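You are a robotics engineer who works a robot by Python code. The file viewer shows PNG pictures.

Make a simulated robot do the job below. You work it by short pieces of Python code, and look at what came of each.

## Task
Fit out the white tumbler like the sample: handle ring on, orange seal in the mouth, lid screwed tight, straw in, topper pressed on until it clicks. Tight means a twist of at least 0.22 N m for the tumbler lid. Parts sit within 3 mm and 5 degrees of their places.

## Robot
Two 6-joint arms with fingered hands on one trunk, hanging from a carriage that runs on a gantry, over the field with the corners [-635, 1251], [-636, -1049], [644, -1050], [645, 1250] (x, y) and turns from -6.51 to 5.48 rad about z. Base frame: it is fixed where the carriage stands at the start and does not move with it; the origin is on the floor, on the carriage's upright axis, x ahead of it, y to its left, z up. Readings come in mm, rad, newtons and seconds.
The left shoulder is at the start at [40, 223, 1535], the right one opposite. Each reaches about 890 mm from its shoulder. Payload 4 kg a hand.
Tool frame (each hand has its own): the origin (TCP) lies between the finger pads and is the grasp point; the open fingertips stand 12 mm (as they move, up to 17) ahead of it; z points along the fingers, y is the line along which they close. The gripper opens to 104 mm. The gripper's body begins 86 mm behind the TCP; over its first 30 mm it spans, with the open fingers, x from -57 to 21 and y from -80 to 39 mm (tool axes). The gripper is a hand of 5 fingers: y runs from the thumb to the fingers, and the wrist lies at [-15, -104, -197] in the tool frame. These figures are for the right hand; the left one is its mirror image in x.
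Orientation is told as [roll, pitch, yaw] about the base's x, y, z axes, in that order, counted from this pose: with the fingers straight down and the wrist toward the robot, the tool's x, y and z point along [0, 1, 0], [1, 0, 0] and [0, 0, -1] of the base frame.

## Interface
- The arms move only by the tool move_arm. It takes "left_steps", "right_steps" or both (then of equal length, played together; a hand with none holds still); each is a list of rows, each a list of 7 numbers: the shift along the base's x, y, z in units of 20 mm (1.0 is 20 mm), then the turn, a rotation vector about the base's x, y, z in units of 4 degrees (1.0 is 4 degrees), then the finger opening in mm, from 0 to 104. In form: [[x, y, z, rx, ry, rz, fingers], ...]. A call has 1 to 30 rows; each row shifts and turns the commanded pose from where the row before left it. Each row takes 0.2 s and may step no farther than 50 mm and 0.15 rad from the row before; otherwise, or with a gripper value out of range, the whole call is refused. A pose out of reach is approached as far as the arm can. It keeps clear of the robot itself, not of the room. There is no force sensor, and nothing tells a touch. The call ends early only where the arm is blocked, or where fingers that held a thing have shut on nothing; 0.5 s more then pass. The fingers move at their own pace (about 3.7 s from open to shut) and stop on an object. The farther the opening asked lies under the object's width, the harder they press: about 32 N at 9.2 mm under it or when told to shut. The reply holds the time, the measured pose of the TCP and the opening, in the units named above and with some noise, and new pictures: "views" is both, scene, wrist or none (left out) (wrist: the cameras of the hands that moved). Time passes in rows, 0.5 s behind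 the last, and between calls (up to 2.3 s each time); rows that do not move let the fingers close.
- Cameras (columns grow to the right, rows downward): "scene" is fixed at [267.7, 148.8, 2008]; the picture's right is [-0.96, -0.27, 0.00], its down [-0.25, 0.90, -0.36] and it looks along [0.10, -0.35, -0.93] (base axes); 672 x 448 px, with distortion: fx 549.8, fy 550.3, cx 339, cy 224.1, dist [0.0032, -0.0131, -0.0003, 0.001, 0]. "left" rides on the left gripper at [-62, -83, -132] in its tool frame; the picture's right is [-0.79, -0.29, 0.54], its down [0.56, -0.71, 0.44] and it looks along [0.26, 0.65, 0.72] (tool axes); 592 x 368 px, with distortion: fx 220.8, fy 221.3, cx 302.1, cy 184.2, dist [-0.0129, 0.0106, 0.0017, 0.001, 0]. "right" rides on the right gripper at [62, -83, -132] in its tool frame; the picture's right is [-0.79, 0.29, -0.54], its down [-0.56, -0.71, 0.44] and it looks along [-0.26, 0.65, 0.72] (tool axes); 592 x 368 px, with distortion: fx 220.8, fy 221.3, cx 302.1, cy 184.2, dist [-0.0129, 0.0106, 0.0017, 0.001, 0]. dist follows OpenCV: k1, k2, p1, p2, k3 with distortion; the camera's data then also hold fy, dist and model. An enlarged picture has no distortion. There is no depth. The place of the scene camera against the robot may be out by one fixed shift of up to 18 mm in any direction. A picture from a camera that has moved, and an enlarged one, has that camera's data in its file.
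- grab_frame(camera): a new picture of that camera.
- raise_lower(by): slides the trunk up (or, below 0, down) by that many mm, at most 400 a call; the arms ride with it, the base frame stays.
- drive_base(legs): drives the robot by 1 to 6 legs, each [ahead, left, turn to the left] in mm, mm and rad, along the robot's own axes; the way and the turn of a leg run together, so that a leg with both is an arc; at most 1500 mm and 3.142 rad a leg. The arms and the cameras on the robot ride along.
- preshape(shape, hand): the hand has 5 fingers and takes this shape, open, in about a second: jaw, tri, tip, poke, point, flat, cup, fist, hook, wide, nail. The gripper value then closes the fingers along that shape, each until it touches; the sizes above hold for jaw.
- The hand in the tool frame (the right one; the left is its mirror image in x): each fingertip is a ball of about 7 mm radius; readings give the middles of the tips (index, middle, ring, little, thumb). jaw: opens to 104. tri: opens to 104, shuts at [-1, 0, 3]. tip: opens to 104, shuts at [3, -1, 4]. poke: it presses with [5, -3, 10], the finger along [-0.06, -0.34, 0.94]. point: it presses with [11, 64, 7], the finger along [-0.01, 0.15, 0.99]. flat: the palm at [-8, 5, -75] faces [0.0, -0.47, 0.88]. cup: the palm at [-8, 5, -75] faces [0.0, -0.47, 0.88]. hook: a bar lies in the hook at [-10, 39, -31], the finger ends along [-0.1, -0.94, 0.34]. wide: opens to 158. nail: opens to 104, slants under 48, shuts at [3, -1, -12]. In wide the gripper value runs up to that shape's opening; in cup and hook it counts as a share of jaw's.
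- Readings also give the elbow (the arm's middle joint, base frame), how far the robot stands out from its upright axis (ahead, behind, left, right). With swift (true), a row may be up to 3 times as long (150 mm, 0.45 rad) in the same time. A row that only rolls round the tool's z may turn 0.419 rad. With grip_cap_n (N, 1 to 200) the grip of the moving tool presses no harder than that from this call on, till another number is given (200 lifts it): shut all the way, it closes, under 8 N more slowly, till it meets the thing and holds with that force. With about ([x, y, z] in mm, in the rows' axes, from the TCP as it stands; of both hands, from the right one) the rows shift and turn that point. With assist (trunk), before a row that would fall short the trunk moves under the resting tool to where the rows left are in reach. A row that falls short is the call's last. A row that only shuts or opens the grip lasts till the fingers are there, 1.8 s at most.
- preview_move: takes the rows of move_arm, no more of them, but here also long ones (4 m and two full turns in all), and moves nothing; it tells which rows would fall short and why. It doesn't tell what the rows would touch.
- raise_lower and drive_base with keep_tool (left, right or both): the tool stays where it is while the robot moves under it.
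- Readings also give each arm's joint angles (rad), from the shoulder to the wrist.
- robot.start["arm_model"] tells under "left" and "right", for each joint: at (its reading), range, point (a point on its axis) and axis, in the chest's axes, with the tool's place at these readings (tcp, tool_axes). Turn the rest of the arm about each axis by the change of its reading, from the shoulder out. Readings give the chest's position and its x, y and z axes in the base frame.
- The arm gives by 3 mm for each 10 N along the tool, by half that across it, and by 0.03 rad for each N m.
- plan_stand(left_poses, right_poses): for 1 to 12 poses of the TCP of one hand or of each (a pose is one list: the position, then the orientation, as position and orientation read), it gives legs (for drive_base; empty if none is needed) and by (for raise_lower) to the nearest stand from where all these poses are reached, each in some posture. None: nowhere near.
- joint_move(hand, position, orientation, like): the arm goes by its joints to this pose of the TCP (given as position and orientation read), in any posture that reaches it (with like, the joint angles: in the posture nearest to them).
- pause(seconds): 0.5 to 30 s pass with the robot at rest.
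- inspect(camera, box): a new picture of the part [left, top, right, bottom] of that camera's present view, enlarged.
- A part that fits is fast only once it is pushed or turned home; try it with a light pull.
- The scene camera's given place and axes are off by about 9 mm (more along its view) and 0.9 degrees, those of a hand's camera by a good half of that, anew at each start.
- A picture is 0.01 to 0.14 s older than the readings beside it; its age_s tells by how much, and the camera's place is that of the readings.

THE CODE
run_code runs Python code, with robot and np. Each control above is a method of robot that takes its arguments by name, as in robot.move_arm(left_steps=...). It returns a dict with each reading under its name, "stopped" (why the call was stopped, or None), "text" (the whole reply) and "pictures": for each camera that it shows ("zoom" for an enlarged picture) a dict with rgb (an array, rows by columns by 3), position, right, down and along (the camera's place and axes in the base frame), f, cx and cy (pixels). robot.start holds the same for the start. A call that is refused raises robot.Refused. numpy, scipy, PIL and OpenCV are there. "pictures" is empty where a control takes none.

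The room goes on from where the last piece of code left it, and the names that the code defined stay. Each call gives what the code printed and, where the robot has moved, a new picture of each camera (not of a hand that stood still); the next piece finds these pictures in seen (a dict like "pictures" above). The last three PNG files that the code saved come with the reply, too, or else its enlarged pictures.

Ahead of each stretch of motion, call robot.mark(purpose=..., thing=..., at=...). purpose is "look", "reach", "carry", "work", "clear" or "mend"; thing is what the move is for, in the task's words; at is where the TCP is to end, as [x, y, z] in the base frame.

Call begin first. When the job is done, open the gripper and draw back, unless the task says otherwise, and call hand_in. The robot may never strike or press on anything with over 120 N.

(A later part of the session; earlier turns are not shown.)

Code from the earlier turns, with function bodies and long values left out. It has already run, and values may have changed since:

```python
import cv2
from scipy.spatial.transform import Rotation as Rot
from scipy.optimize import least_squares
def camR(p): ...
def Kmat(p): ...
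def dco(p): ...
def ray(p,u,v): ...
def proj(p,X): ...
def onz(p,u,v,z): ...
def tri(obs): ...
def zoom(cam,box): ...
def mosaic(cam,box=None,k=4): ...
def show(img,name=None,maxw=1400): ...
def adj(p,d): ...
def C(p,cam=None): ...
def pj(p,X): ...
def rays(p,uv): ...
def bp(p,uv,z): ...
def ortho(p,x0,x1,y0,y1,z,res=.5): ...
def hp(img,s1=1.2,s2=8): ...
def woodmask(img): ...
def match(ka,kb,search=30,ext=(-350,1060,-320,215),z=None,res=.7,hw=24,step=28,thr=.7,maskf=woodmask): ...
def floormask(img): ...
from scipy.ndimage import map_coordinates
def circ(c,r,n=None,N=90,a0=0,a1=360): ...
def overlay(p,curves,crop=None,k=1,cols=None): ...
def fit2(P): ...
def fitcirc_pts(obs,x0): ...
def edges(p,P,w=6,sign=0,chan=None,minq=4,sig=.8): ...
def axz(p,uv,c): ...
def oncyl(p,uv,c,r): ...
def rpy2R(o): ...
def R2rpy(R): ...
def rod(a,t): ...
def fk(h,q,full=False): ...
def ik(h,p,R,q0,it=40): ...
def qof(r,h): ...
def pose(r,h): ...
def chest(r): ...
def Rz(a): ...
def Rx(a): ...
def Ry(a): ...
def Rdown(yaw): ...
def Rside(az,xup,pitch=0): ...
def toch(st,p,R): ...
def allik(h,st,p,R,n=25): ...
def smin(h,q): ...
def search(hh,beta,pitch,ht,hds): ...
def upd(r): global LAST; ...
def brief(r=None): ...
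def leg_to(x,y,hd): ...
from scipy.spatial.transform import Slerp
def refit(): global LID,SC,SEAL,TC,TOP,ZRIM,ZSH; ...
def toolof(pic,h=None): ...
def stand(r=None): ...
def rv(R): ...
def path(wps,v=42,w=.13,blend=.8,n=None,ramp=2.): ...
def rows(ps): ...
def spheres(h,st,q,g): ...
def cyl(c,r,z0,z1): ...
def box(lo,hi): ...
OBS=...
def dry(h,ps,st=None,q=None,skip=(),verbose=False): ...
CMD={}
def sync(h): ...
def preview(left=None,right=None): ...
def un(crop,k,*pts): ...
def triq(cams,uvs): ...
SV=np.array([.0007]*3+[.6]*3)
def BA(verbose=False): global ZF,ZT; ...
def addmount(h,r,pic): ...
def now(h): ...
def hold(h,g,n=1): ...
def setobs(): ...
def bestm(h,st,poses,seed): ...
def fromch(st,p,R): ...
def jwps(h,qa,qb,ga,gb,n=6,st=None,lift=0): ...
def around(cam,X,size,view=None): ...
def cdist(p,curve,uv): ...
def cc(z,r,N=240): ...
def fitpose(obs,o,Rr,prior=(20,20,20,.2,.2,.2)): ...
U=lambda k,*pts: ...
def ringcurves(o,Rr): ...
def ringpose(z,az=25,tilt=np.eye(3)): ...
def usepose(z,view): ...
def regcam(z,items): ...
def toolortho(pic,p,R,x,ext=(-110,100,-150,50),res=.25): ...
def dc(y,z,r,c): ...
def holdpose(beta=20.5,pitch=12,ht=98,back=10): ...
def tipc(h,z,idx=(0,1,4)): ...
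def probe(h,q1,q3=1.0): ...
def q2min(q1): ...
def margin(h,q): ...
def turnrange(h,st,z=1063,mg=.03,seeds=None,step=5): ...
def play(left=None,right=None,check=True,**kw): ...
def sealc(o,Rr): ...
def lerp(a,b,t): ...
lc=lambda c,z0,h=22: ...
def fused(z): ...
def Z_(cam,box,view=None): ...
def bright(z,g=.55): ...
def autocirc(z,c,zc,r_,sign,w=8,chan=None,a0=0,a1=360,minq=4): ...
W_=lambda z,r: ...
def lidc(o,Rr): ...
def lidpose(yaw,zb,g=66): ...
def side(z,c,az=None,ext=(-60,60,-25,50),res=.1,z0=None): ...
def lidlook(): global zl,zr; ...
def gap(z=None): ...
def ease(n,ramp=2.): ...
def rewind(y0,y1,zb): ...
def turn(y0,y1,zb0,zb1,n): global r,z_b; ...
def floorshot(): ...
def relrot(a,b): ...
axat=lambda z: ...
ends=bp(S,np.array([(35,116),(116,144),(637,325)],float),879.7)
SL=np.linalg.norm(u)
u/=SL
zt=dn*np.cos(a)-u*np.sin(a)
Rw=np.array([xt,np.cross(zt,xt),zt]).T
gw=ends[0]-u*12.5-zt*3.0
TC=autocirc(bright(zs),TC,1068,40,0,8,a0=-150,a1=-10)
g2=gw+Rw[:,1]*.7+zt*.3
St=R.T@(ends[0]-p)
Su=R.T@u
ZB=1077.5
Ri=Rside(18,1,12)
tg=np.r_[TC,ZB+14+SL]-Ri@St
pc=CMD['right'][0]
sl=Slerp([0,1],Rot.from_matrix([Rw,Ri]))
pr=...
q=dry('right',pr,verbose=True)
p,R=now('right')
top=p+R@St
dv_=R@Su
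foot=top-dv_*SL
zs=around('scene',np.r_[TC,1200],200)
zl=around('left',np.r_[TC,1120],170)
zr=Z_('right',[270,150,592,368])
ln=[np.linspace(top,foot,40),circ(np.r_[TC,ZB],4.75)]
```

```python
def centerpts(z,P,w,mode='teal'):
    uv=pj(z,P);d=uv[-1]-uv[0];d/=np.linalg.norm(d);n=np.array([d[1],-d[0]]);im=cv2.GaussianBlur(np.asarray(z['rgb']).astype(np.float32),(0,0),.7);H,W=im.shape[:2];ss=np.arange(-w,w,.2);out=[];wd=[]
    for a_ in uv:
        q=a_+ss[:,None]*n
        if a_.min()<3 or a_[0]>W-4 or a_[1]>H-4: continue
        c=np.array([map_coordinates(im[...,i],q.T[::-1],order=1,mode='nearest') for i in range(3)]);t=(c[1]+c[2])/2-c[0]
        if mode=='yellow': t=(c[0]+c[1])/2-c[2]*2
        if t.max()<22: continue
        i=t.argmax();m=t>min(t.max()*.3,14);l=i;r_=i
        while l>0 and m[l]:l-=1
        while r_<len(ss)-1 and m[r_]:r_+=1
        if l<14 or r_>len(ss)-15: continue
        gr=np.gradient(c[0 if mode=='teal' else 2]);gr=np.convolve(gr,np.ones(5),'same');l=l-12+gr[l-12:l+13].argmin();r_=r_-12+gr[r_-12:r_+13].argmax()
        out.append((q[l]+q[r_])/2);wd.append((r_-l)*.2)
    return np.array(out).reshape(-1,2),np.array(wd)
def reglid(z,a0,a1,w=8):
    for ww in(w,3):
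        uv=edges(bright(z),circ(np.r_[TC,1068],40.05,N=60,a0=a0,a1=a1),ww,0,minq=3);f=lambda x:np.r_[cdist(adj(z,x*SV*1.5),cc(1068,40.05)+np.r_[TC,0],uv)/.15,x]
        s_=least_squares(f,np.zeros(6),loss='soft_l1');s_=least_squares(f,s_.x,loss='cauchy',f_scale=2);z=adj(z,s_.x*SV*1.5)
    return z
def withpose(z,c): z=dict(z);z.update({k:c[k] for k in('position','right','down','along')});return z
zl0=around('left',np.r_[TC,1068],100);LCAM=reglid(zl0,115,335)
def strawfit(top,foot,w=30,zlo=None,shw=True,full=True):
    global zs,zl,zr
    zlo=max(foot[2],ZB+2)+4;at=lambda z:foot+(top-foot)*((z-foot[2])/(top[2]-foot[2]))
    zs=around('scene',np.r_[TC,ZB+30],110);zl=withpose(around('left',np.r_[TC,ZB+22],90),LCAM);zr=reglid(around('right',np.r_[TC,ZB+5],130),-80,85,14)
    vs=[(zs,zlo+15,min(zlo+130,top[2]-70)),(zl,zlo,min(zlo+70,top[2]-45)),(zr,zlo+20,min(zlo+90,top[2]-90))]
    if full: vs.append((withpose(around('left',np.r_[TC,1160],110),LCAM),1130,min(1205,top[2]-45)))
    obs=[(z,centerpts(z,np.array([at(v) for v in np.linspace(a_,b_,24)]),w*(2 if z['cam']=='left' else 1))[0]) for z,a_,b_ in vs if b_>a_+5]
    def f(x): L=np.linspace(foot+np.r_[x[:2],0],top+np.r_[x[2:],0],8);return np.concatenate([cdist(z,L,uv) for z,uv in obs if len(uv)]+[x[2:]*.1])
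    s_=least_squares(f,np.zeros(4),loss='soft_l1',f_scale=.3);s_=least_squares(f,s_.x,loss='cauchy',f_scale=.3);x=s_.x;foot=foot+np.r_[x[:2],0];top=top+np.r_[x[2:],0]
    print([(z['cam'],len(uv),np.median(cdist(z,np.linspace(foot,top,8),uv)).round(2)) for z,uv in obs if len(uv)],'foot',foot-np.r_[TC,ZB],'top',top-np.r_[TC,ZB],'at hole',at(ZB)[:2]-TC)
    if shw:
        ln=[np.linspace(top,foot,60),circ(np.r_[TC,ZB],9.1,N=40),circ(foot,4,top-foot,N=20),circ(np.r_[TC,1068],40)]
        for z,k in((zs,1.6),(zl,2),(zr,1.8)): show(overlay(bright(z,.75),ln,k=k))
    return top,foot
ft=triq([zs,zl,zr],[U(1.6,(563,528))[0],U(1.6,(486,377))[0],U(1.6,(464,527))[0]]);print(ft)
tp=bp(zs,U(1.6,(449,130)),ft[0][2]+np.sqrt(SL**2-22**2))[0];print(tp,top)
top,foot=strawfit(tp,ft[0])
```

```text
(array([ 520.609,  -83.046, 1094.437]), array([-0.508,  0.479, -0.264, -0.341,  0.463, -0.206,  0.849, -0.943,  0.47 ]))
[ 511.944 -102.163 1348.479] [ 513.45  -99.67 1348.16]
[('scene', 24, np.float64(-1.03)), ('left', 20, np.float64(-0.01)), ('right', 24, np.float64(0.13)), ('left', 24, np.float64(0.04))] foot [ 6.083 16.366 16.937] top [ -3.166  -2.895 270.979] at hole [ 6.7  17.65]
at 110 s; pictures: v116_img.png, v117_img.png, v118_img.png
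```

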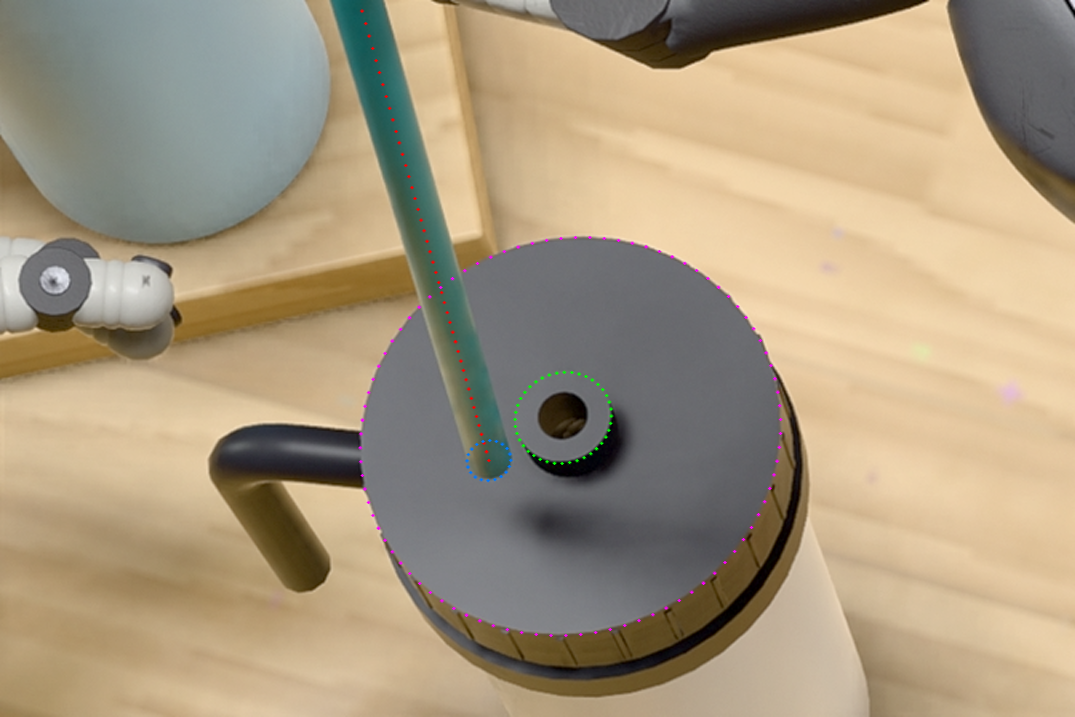

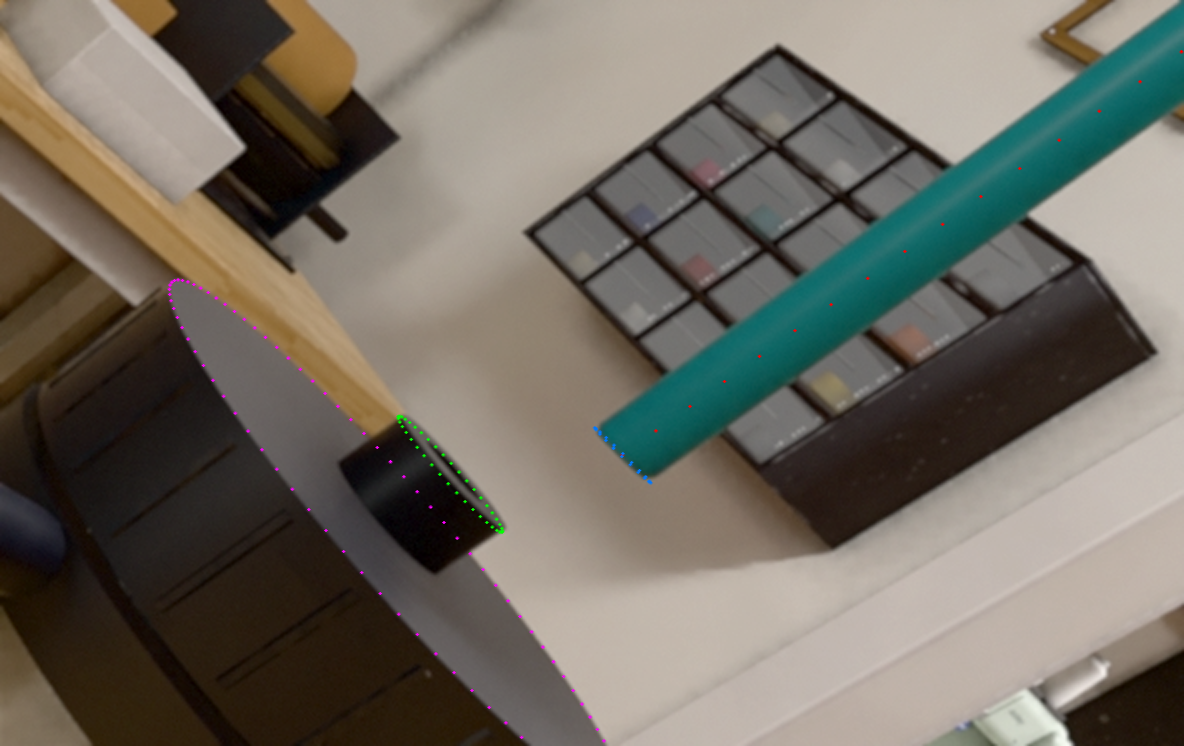

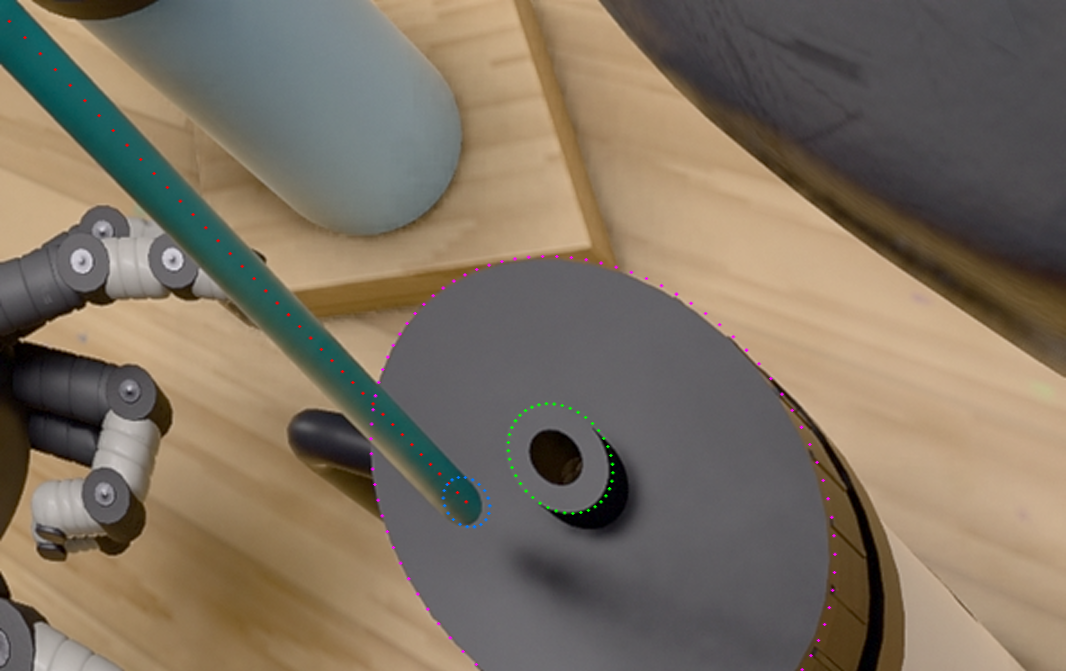

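```python
def align(top,foot):
    global St,Su
    pc,Rc,_=CMD['right'];d=(top-foot)/np.linalg.norm(top-foot);ax=np.cross(d,[0,0,1.]);Rn=Rot.from_rotvec(ax).as_matrix()@Rc
    Su=Rc.T@d;St=Rc.T@(foot-pc)+Su*SL;return Rn
def strawpose(zf,R,g=0,dxy=(0,0)): return (np.r_[TC+dxy,zf]-R@(St-Su*SL),R,g)
Rn=align(top+[.3,.4,0],foot+[.3,.3,0])
pr=path([CMD['right'],strawpose(ZB+10,Rn),(*strawpose(ZB+3,Rn),.6)],v=10,w=.03,blend=.4)
dry('right',pr);r=play(right=pr)
def est(): pc,Rc,_=CMD['right'];return pc+Rc@St,pc+Rc@(St-Su*SL)
def closeups():
    global zs,zl,zr
    top,foot=est();zs=around('scene',np.r_[TC,ZB+10],90);zl=withpose(around('left',np.r_[TC,ZB+10],60),LCAM);zr=around('right',np.r_[TC,ZB+5],60)
    ln=[np.linspace(foot,foot+[0,0,25],6),circ(np.r_[TC,ZB],9.1,N=24),circ(foot,4,N=12)];out=[]
    for z in(zs,zl,zr):
        c=pj(z,np.r_[TC,ZB+4])[0];h=int(22*z['f']/((np.r_[TC,ZB]-z['position'])@z['along']));z['crop']=[int(c[0])-h,int(c[1])-h,int(c[0])+h,int(c[1])+h];z['k']=800/(2*h)
        show(overlay(bright(z,.7),ln,crop=z['crop'],k=z['k']))
closeups()
```

```text
right 6 rows; ik err 0.0001 margin 0.68 dq 0.03 q [ 0.88  0.32  1.78  1.   -1.32  1.09] {}
right at [ 514.6 -100.1 1320.8] err [-0.16  0.45 -0.29] rot err mrad [2.2 0.  1. ] open 3.5 q [ 0.873  0.325  1.784  1.005 -1.321  1.098] tips [[6.1, 7.6, 3.6], [-9.9, 8.2, 3.9], [0.3, -9.1, 2.7]]
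t 111.7 stopped None chest [359.5, 574.6, 1296.7] {}
at 112 s; pictures: scene, right, v119_img.png, v120_img.png, v121_img.png
```

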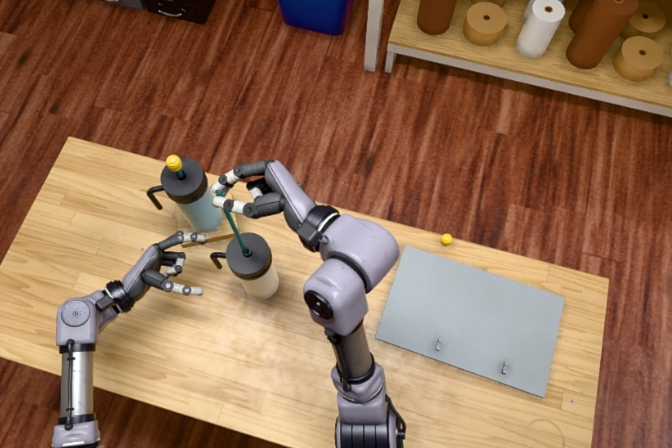

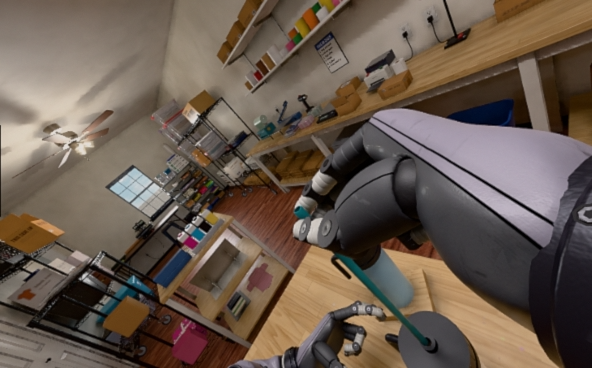

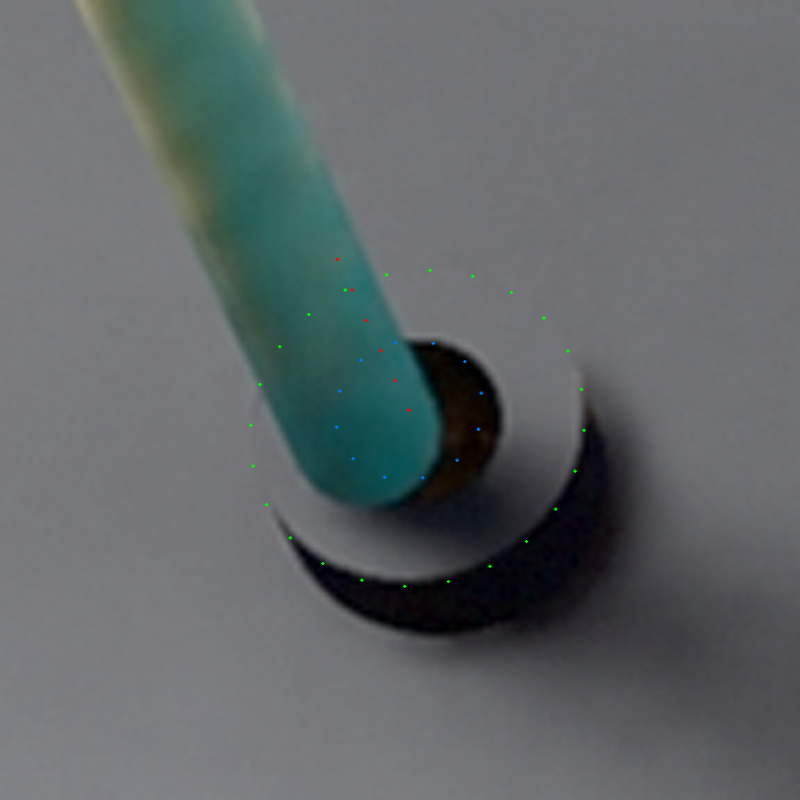

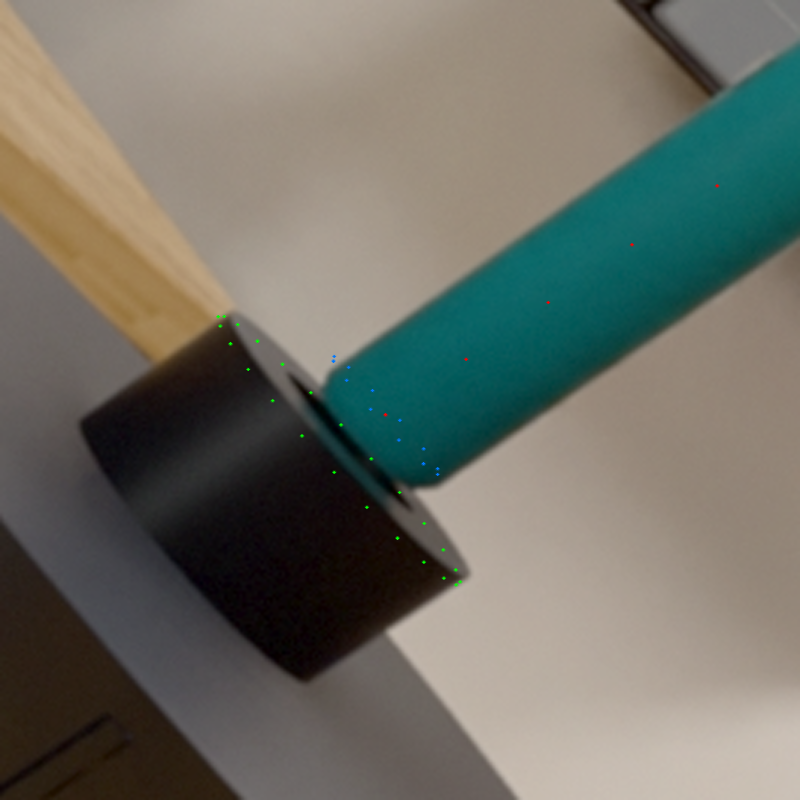

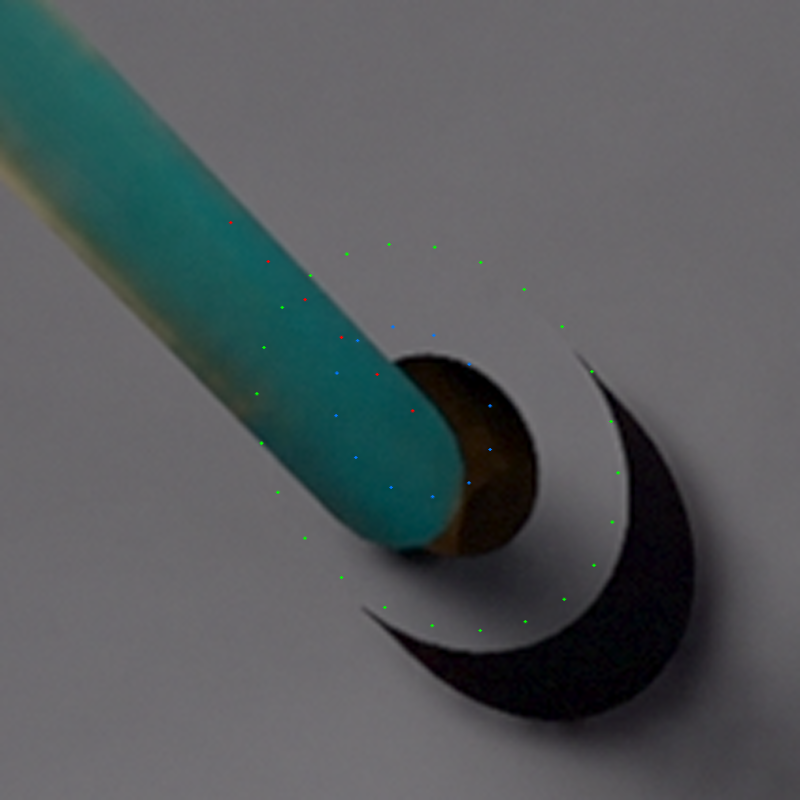

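```python
def footoff(picks):
    cams=[];uvs=[]
    for z,hole,ft in picks:
        h_,f_=un(np.maximum(z['crop'],0),z['k'],hole,ft);cams.append(z);uvs.append(f_-h_+pj(z,np.r_[TC,ZB])[0])
    X,e=triq(cams,uvs);print('foot offset',X-np.r_[TC,ZB],abs(e).max().round(2));return X-np.r_[TC,ZB]
off=footoff([(zs,(416,424),(369,437)),(zl,(351,442),(370,437)),(zr,(447,455),(388,462))])
pc,Rc,_=CMD['right'];d=np.r_[-off[:2],0.2]
r=play(right=[CMD['right'],(pc+d*.6,Rc,0),(pc+d,Rc,0)]);St=St+Rc.T@(off-[0,0,3]);closeups()
```

```text
foot offset [1.951 1.888 1.262] 0.13
right at [ 513.  -101.9 1322.9] err [0.18 0.49 1.68] rot err mrad [ 1.5 -1.   0.7] open 3.5 q [ 0.878  0.33   1.778  1.012 -1.319  1.096] tips [[6.1, 7.6, 3.6], [-9.9, 8.2, 3.9], [0.3, -9.1, 2.7]]
t 112.3 stopped None chest [359.5, 574.4, 1296.7] {}
at 112 s; pictures: scene, v122_img.png, v123_img.png, v124_img.png
```

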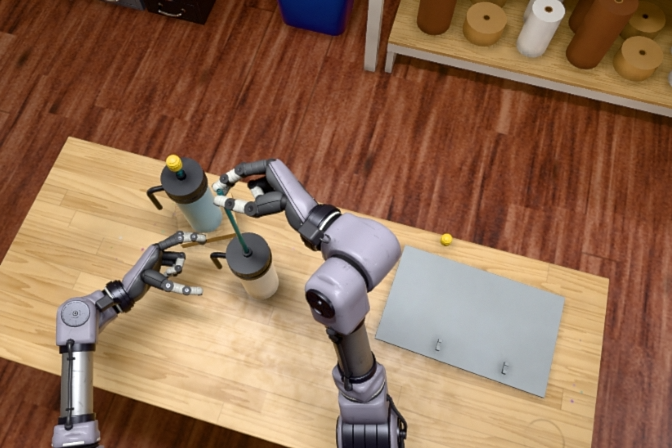

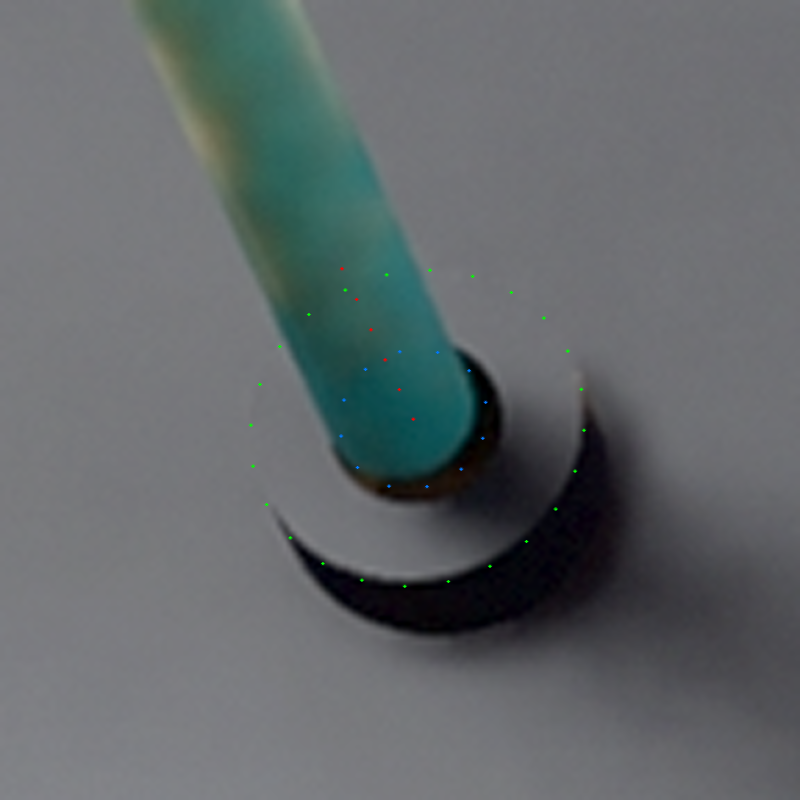

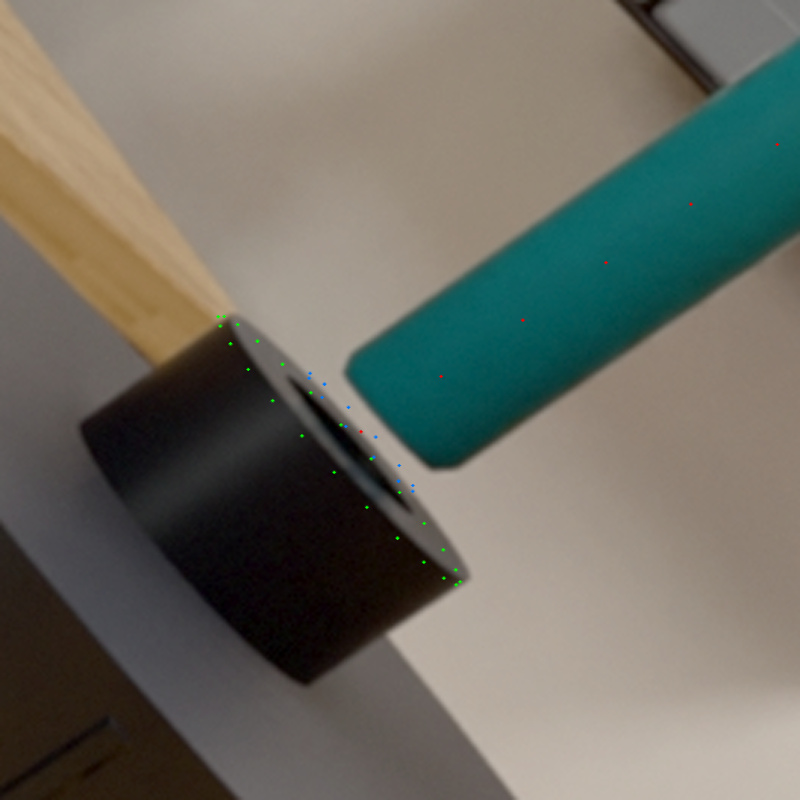

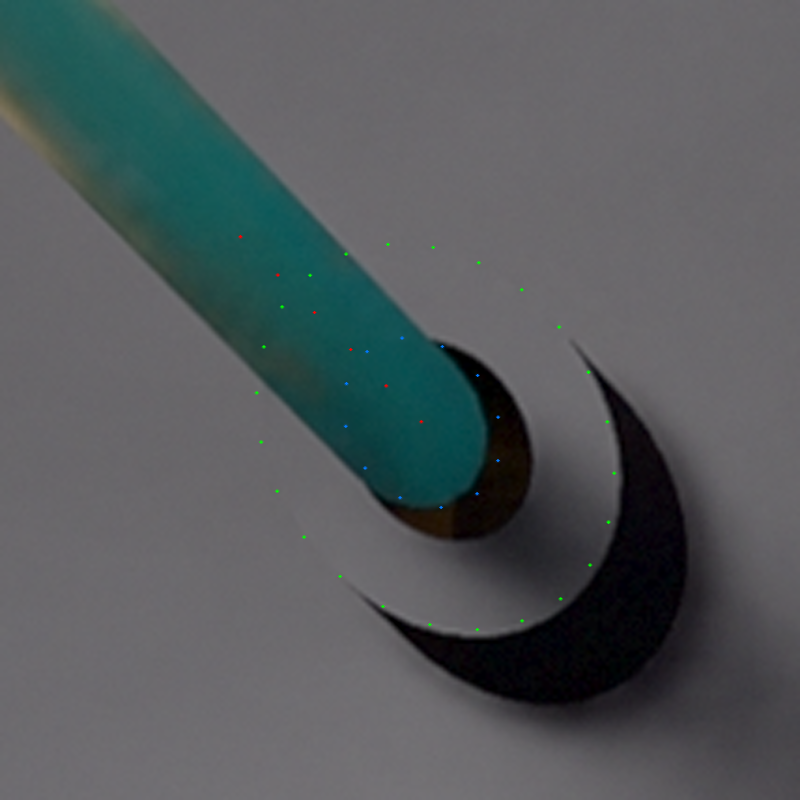

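```python
off=footoff([(zs,(416,424),(403,412)),(zl,(351,444),(388,420)),(zr,(440,440),(411,423))])
pc,Rc,_=CMD['right'];d=np.r_[-off[:2]*.8,0]
r=play(right=[CMD['right']]+[(pc+d-[0,0,z],Rc,0) for z in(1,2.5,5,8)]);closeups()
```

```text
foot offset [0.395 0.289 2.386] 0.15
right at [ 511.6 -102.  1314.9] err [-0.95  0.67  1.66] rot err mrad [ 3.6 -0.2  1. ] open 2.9 q [ 0.859  0.335  1.78   1.018 -1.307  1.089] tips [[6.1, 7.6, 3.6], [-9.9, 8.2, 3.9], [0.4, -10.0, 3.7]]
t 113.5 stopped None chest [359.6, 574.6, 1296.7] {}
at 113 s; pictures: scene, right, v125_img.png, v126_img.png, v127_img.png
```

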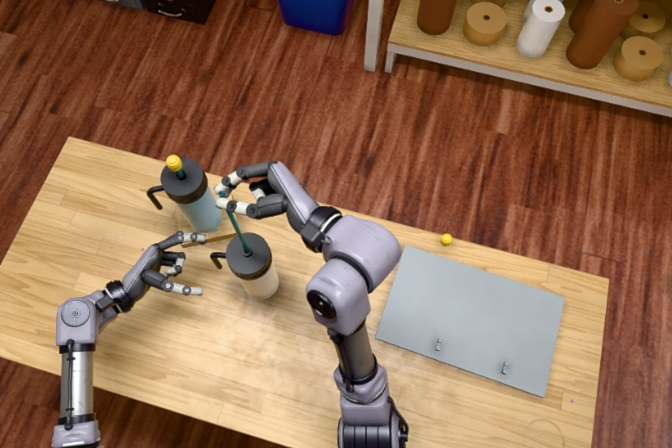

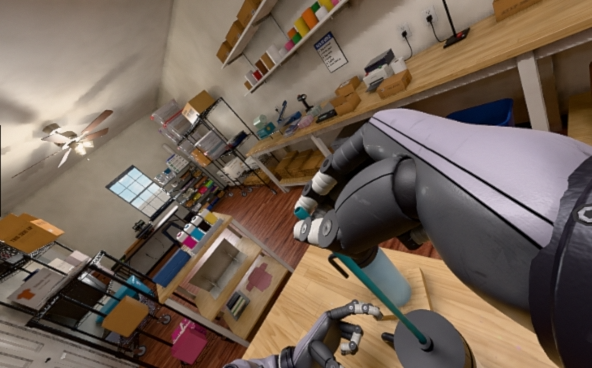

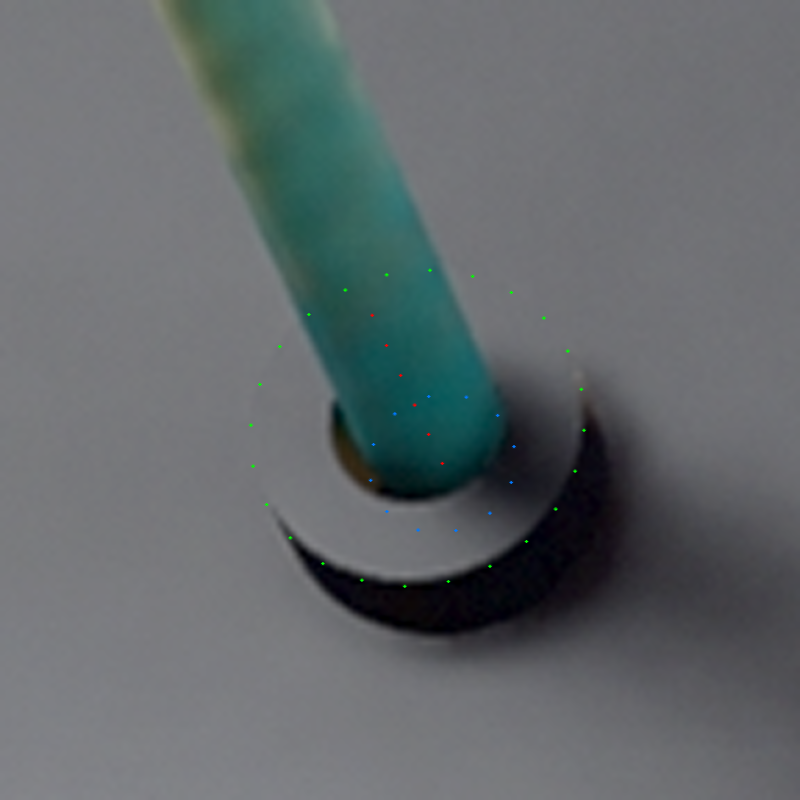

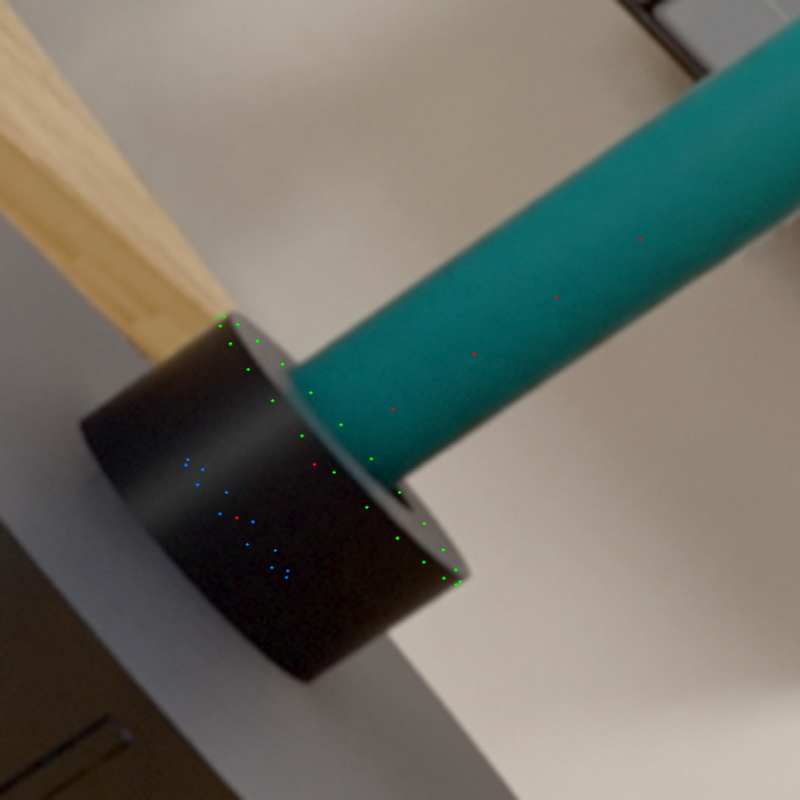

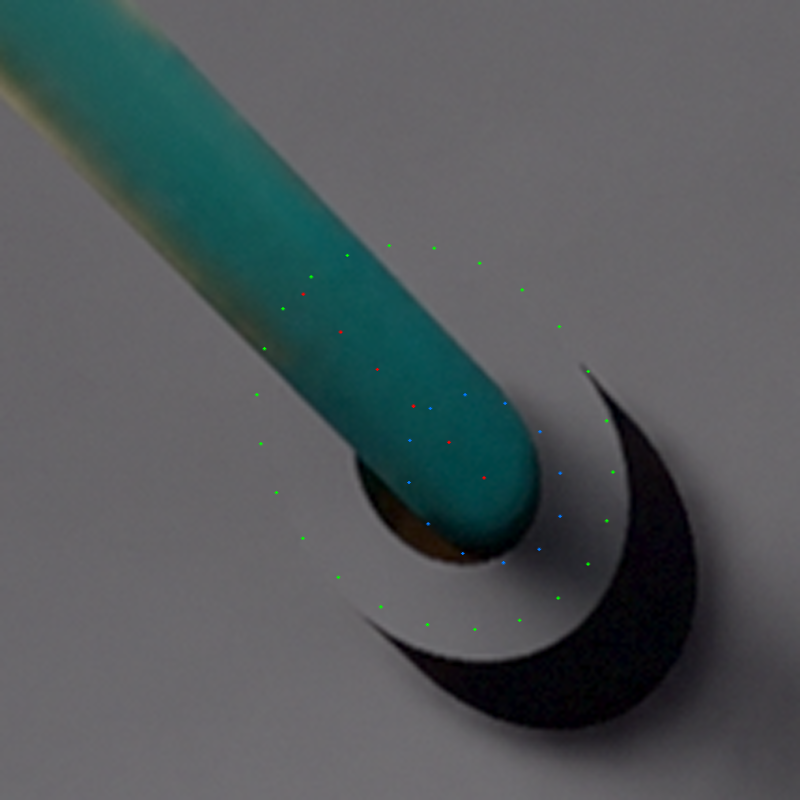

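```python
p,R=now('right');top,foot=est();print(top)
zr_top=Z_('right',[270,150,592,368]);zs_top=around('scene',top,90)
show(overlay(zr_top,[np.linspace(top,foot,52)],k=1.6));show(overlay(zs_top,[np.linspace(top,foot,52),circ(top,4,N=20)],k=1.6));z_=Z_('right',[270,180,370,242]);show(overlay(z_,[np.linspace(top,foot,52)],k=2))
```

```text
[ 514.709 -100.144 1325.955]
at 113 s; pictures: v128_img.png, v129_img.png, v130_img.png
```

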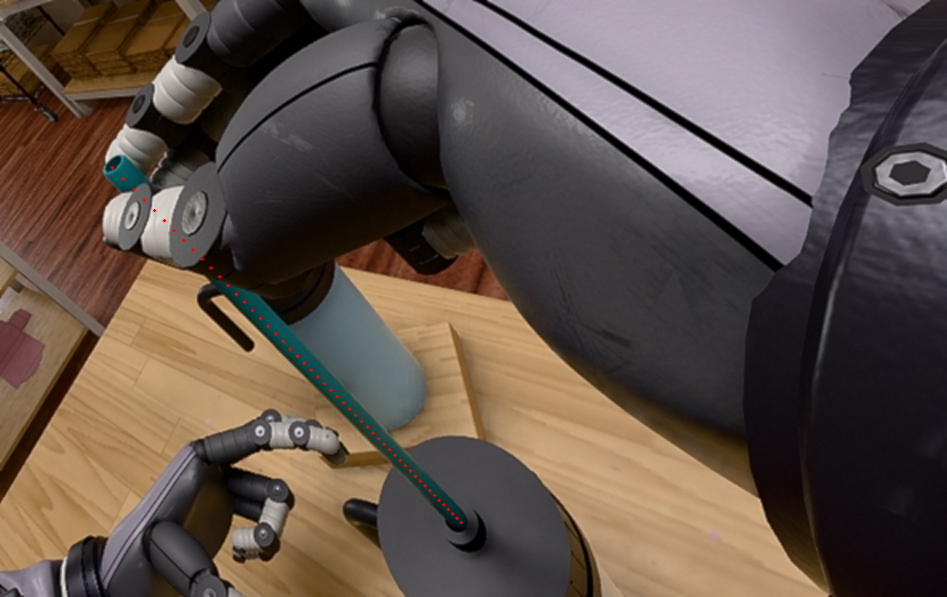

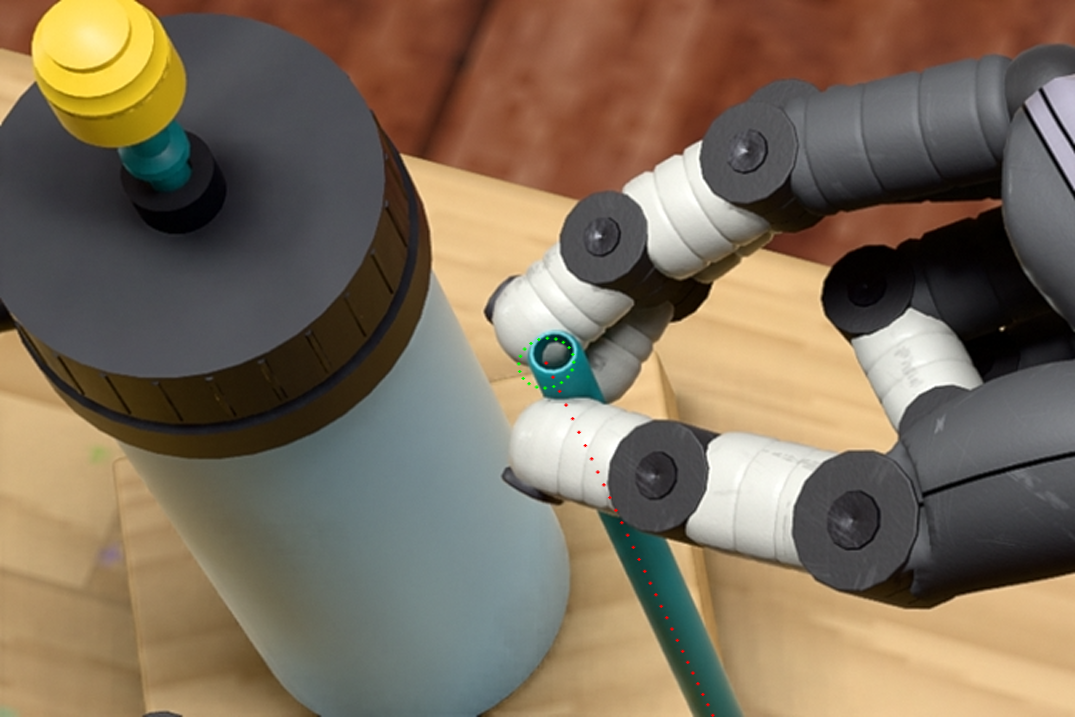

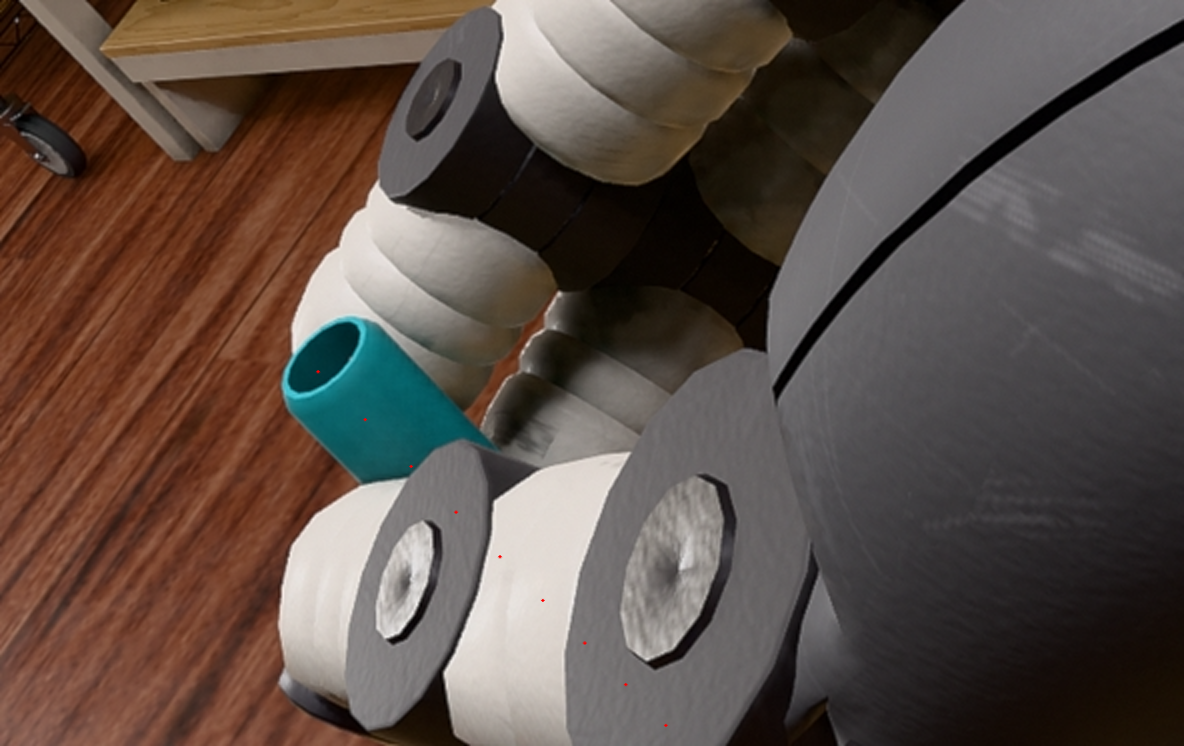

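```python
pc,Rc,_=CMD['right'];dz=1327.3-1127
robot.mark(purpose='work',thing='straw',at=[float(v) for v in pc+[1,1,-dz-5]])
pr=path([CMD['right'],(pc+[.8,.8,-18],Rc,0,.3),(pc+[1,1,-dz+15],Rc,0),(pc+[1,1,-dz],Rc,0,.5)],v=20,blend=.6)
r=play(right=pr)
zl=withpose(around('left',np.r_[TC,ZB+15],110),LCAM);zs=around('scene',np.r_[TC,ZB+10],110);zr=around('right',np.r_[TC,ZB+15],130)
ln=[np.array([np.r_[TC,z] for z in np.arange(1080,1131,5)]),circ(np.r_[TC,1068],40),circ(np.r_[TC,1087.2],6.6,N=20)]
show(overlay(zl,ln,k=2));show(overlay(zs,ln,k=1.4));show(overlay(zr,ln,k=1.6))
```

```text
right at [ 514.  -102.9 1113.1] err [ 0.44 -1.27  0.11] rot err mrad [ 2.5 -0.   1. ] open 3.0 q [ 0.501  0.318  1.693  1.126 -1.002  0.738] tips [[6.1, 7.6, 3.6], [-10.5, 6.8, 3.8], [0.4, -10.0, 3.7]]
t 116.9 stopped None chest [359.5, 574.5, 1296.7] {}
at 117 s; pictures: scene, right, v131_img.png, v132_img.png, v133_img.png
```

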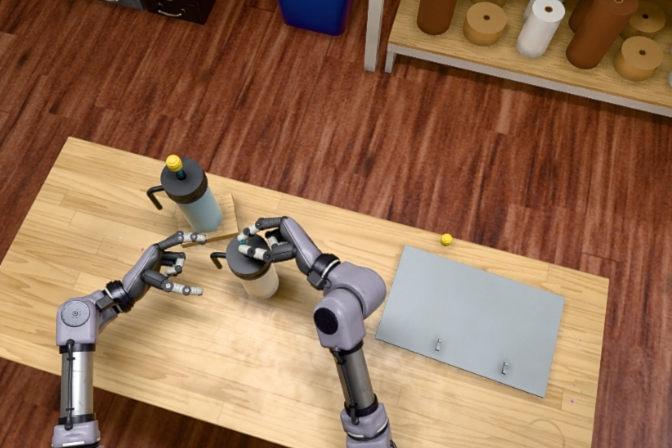

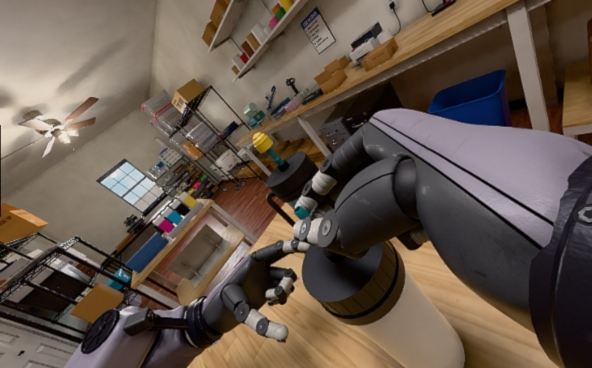

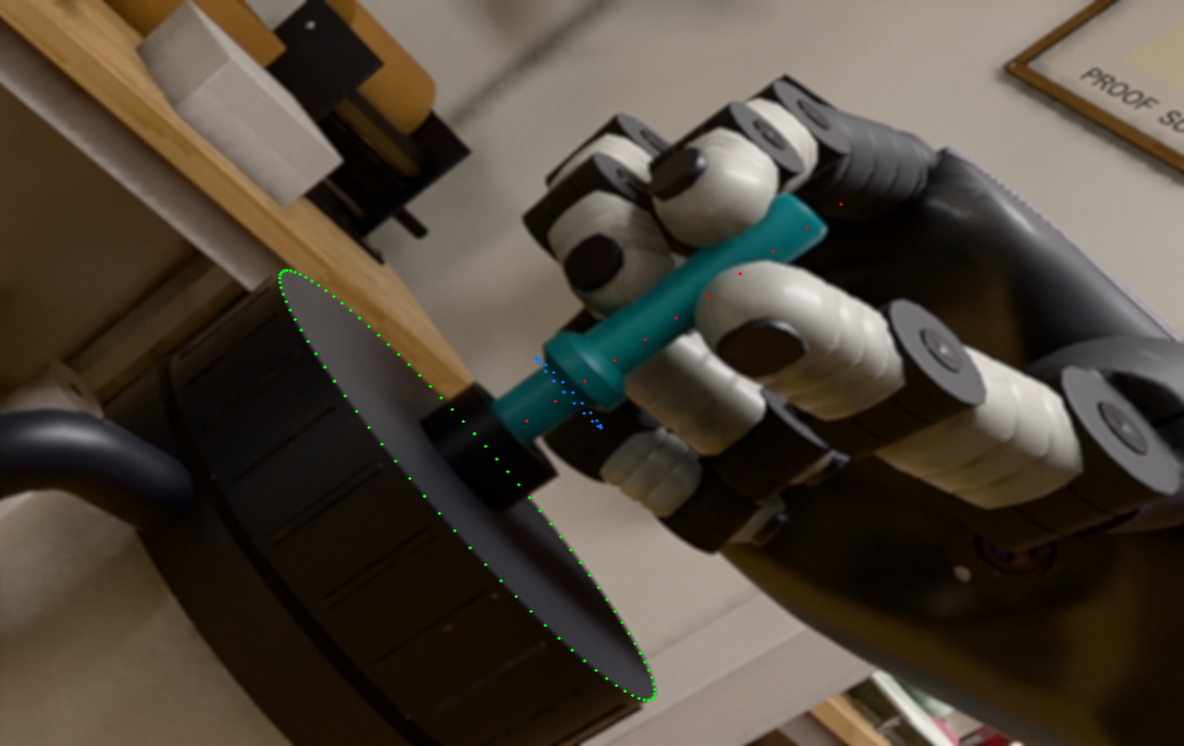

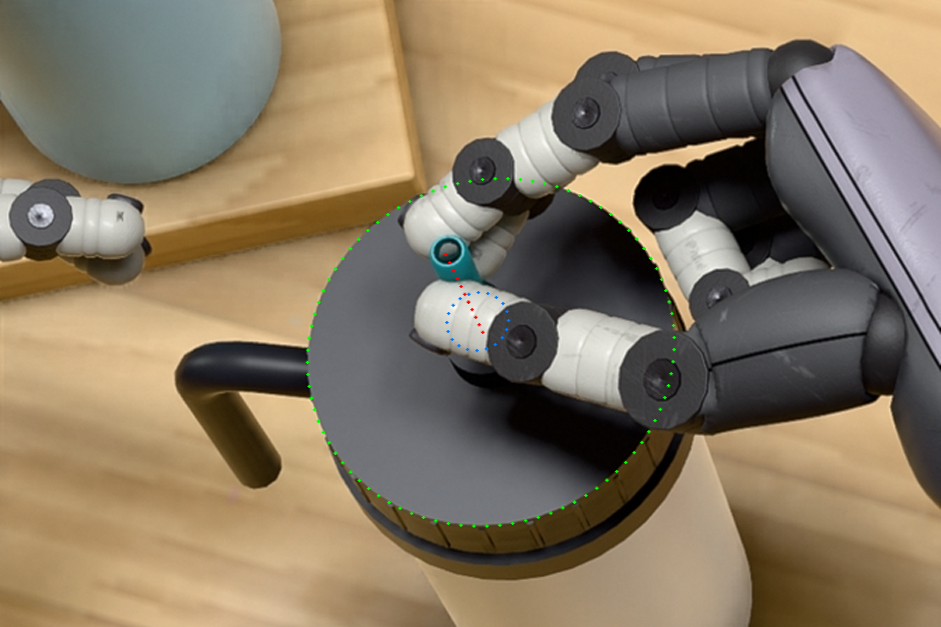

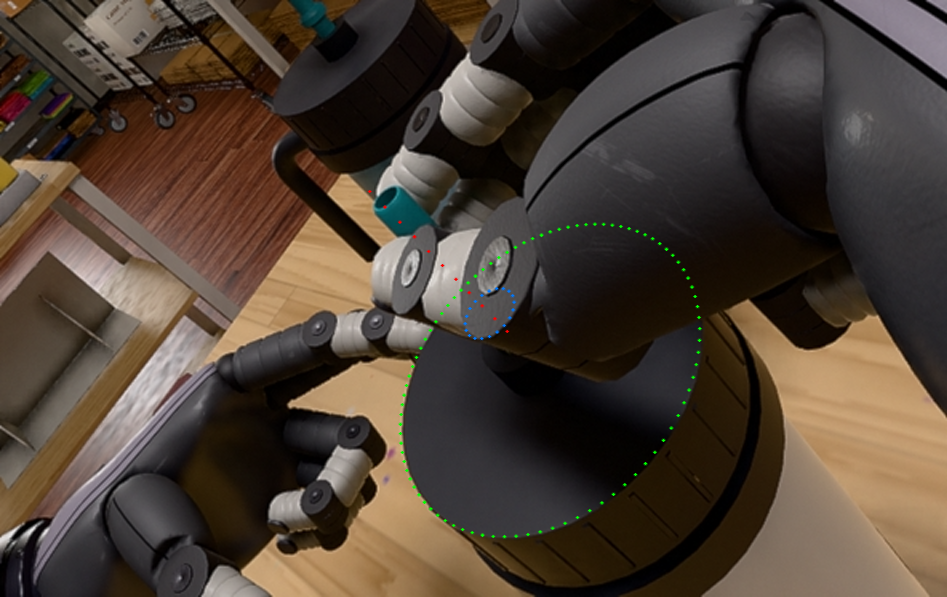

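```python
pc,Rc,_=CMD['right']
r=play(right=[CMD['right'],(pc+[.2,.7,-2.5],Rc,0),(pc+[.3,1.1,-4.5],Rc,0),(pc+[.3,1.1,-5.5],Rc,0)])
zl=withpose(around('left',np.r_[TC,ZB+15],110),LCAM);zs=around('scene',np.r_[TC,ZB+10],110)
zl_s=withpose(around('left',np.r_[SC,1120],110),LCAM)
show(overlay(zl,ln,k=2));show(overlay(zs,ln,k=1.4));show(overlay(zl_s,[np.array([np.r_[SC,z] for z in np.arange(1105,1166,5)]),circ(np.r_[SC,1094.3],40),circ(np.r_[SC,1113.5],6.6,N=20),circ(np.r_[SC,1138.5],12.4,N=30)],k=2))
```

```text
right at [ 512.9 -101.2 1109.8] err [-0.95 -0.65  2.35] rot err mrad [ 0.8 -0.8 -0.4] open 3.0 q [ 0.49   0.319  1.698  1.129 -0.993  0.733] tips [[6.1, 7.6, 3.6], [-10.1, 7.7, 3.5], [0.5, -9.3, 4.3]]
t 117.7 stopped None chest [359.6, 574.3, 1296.8] {}
at 118 s; pictures: scene, right, v134_img.png, v135_img.png, v136_img.png
```

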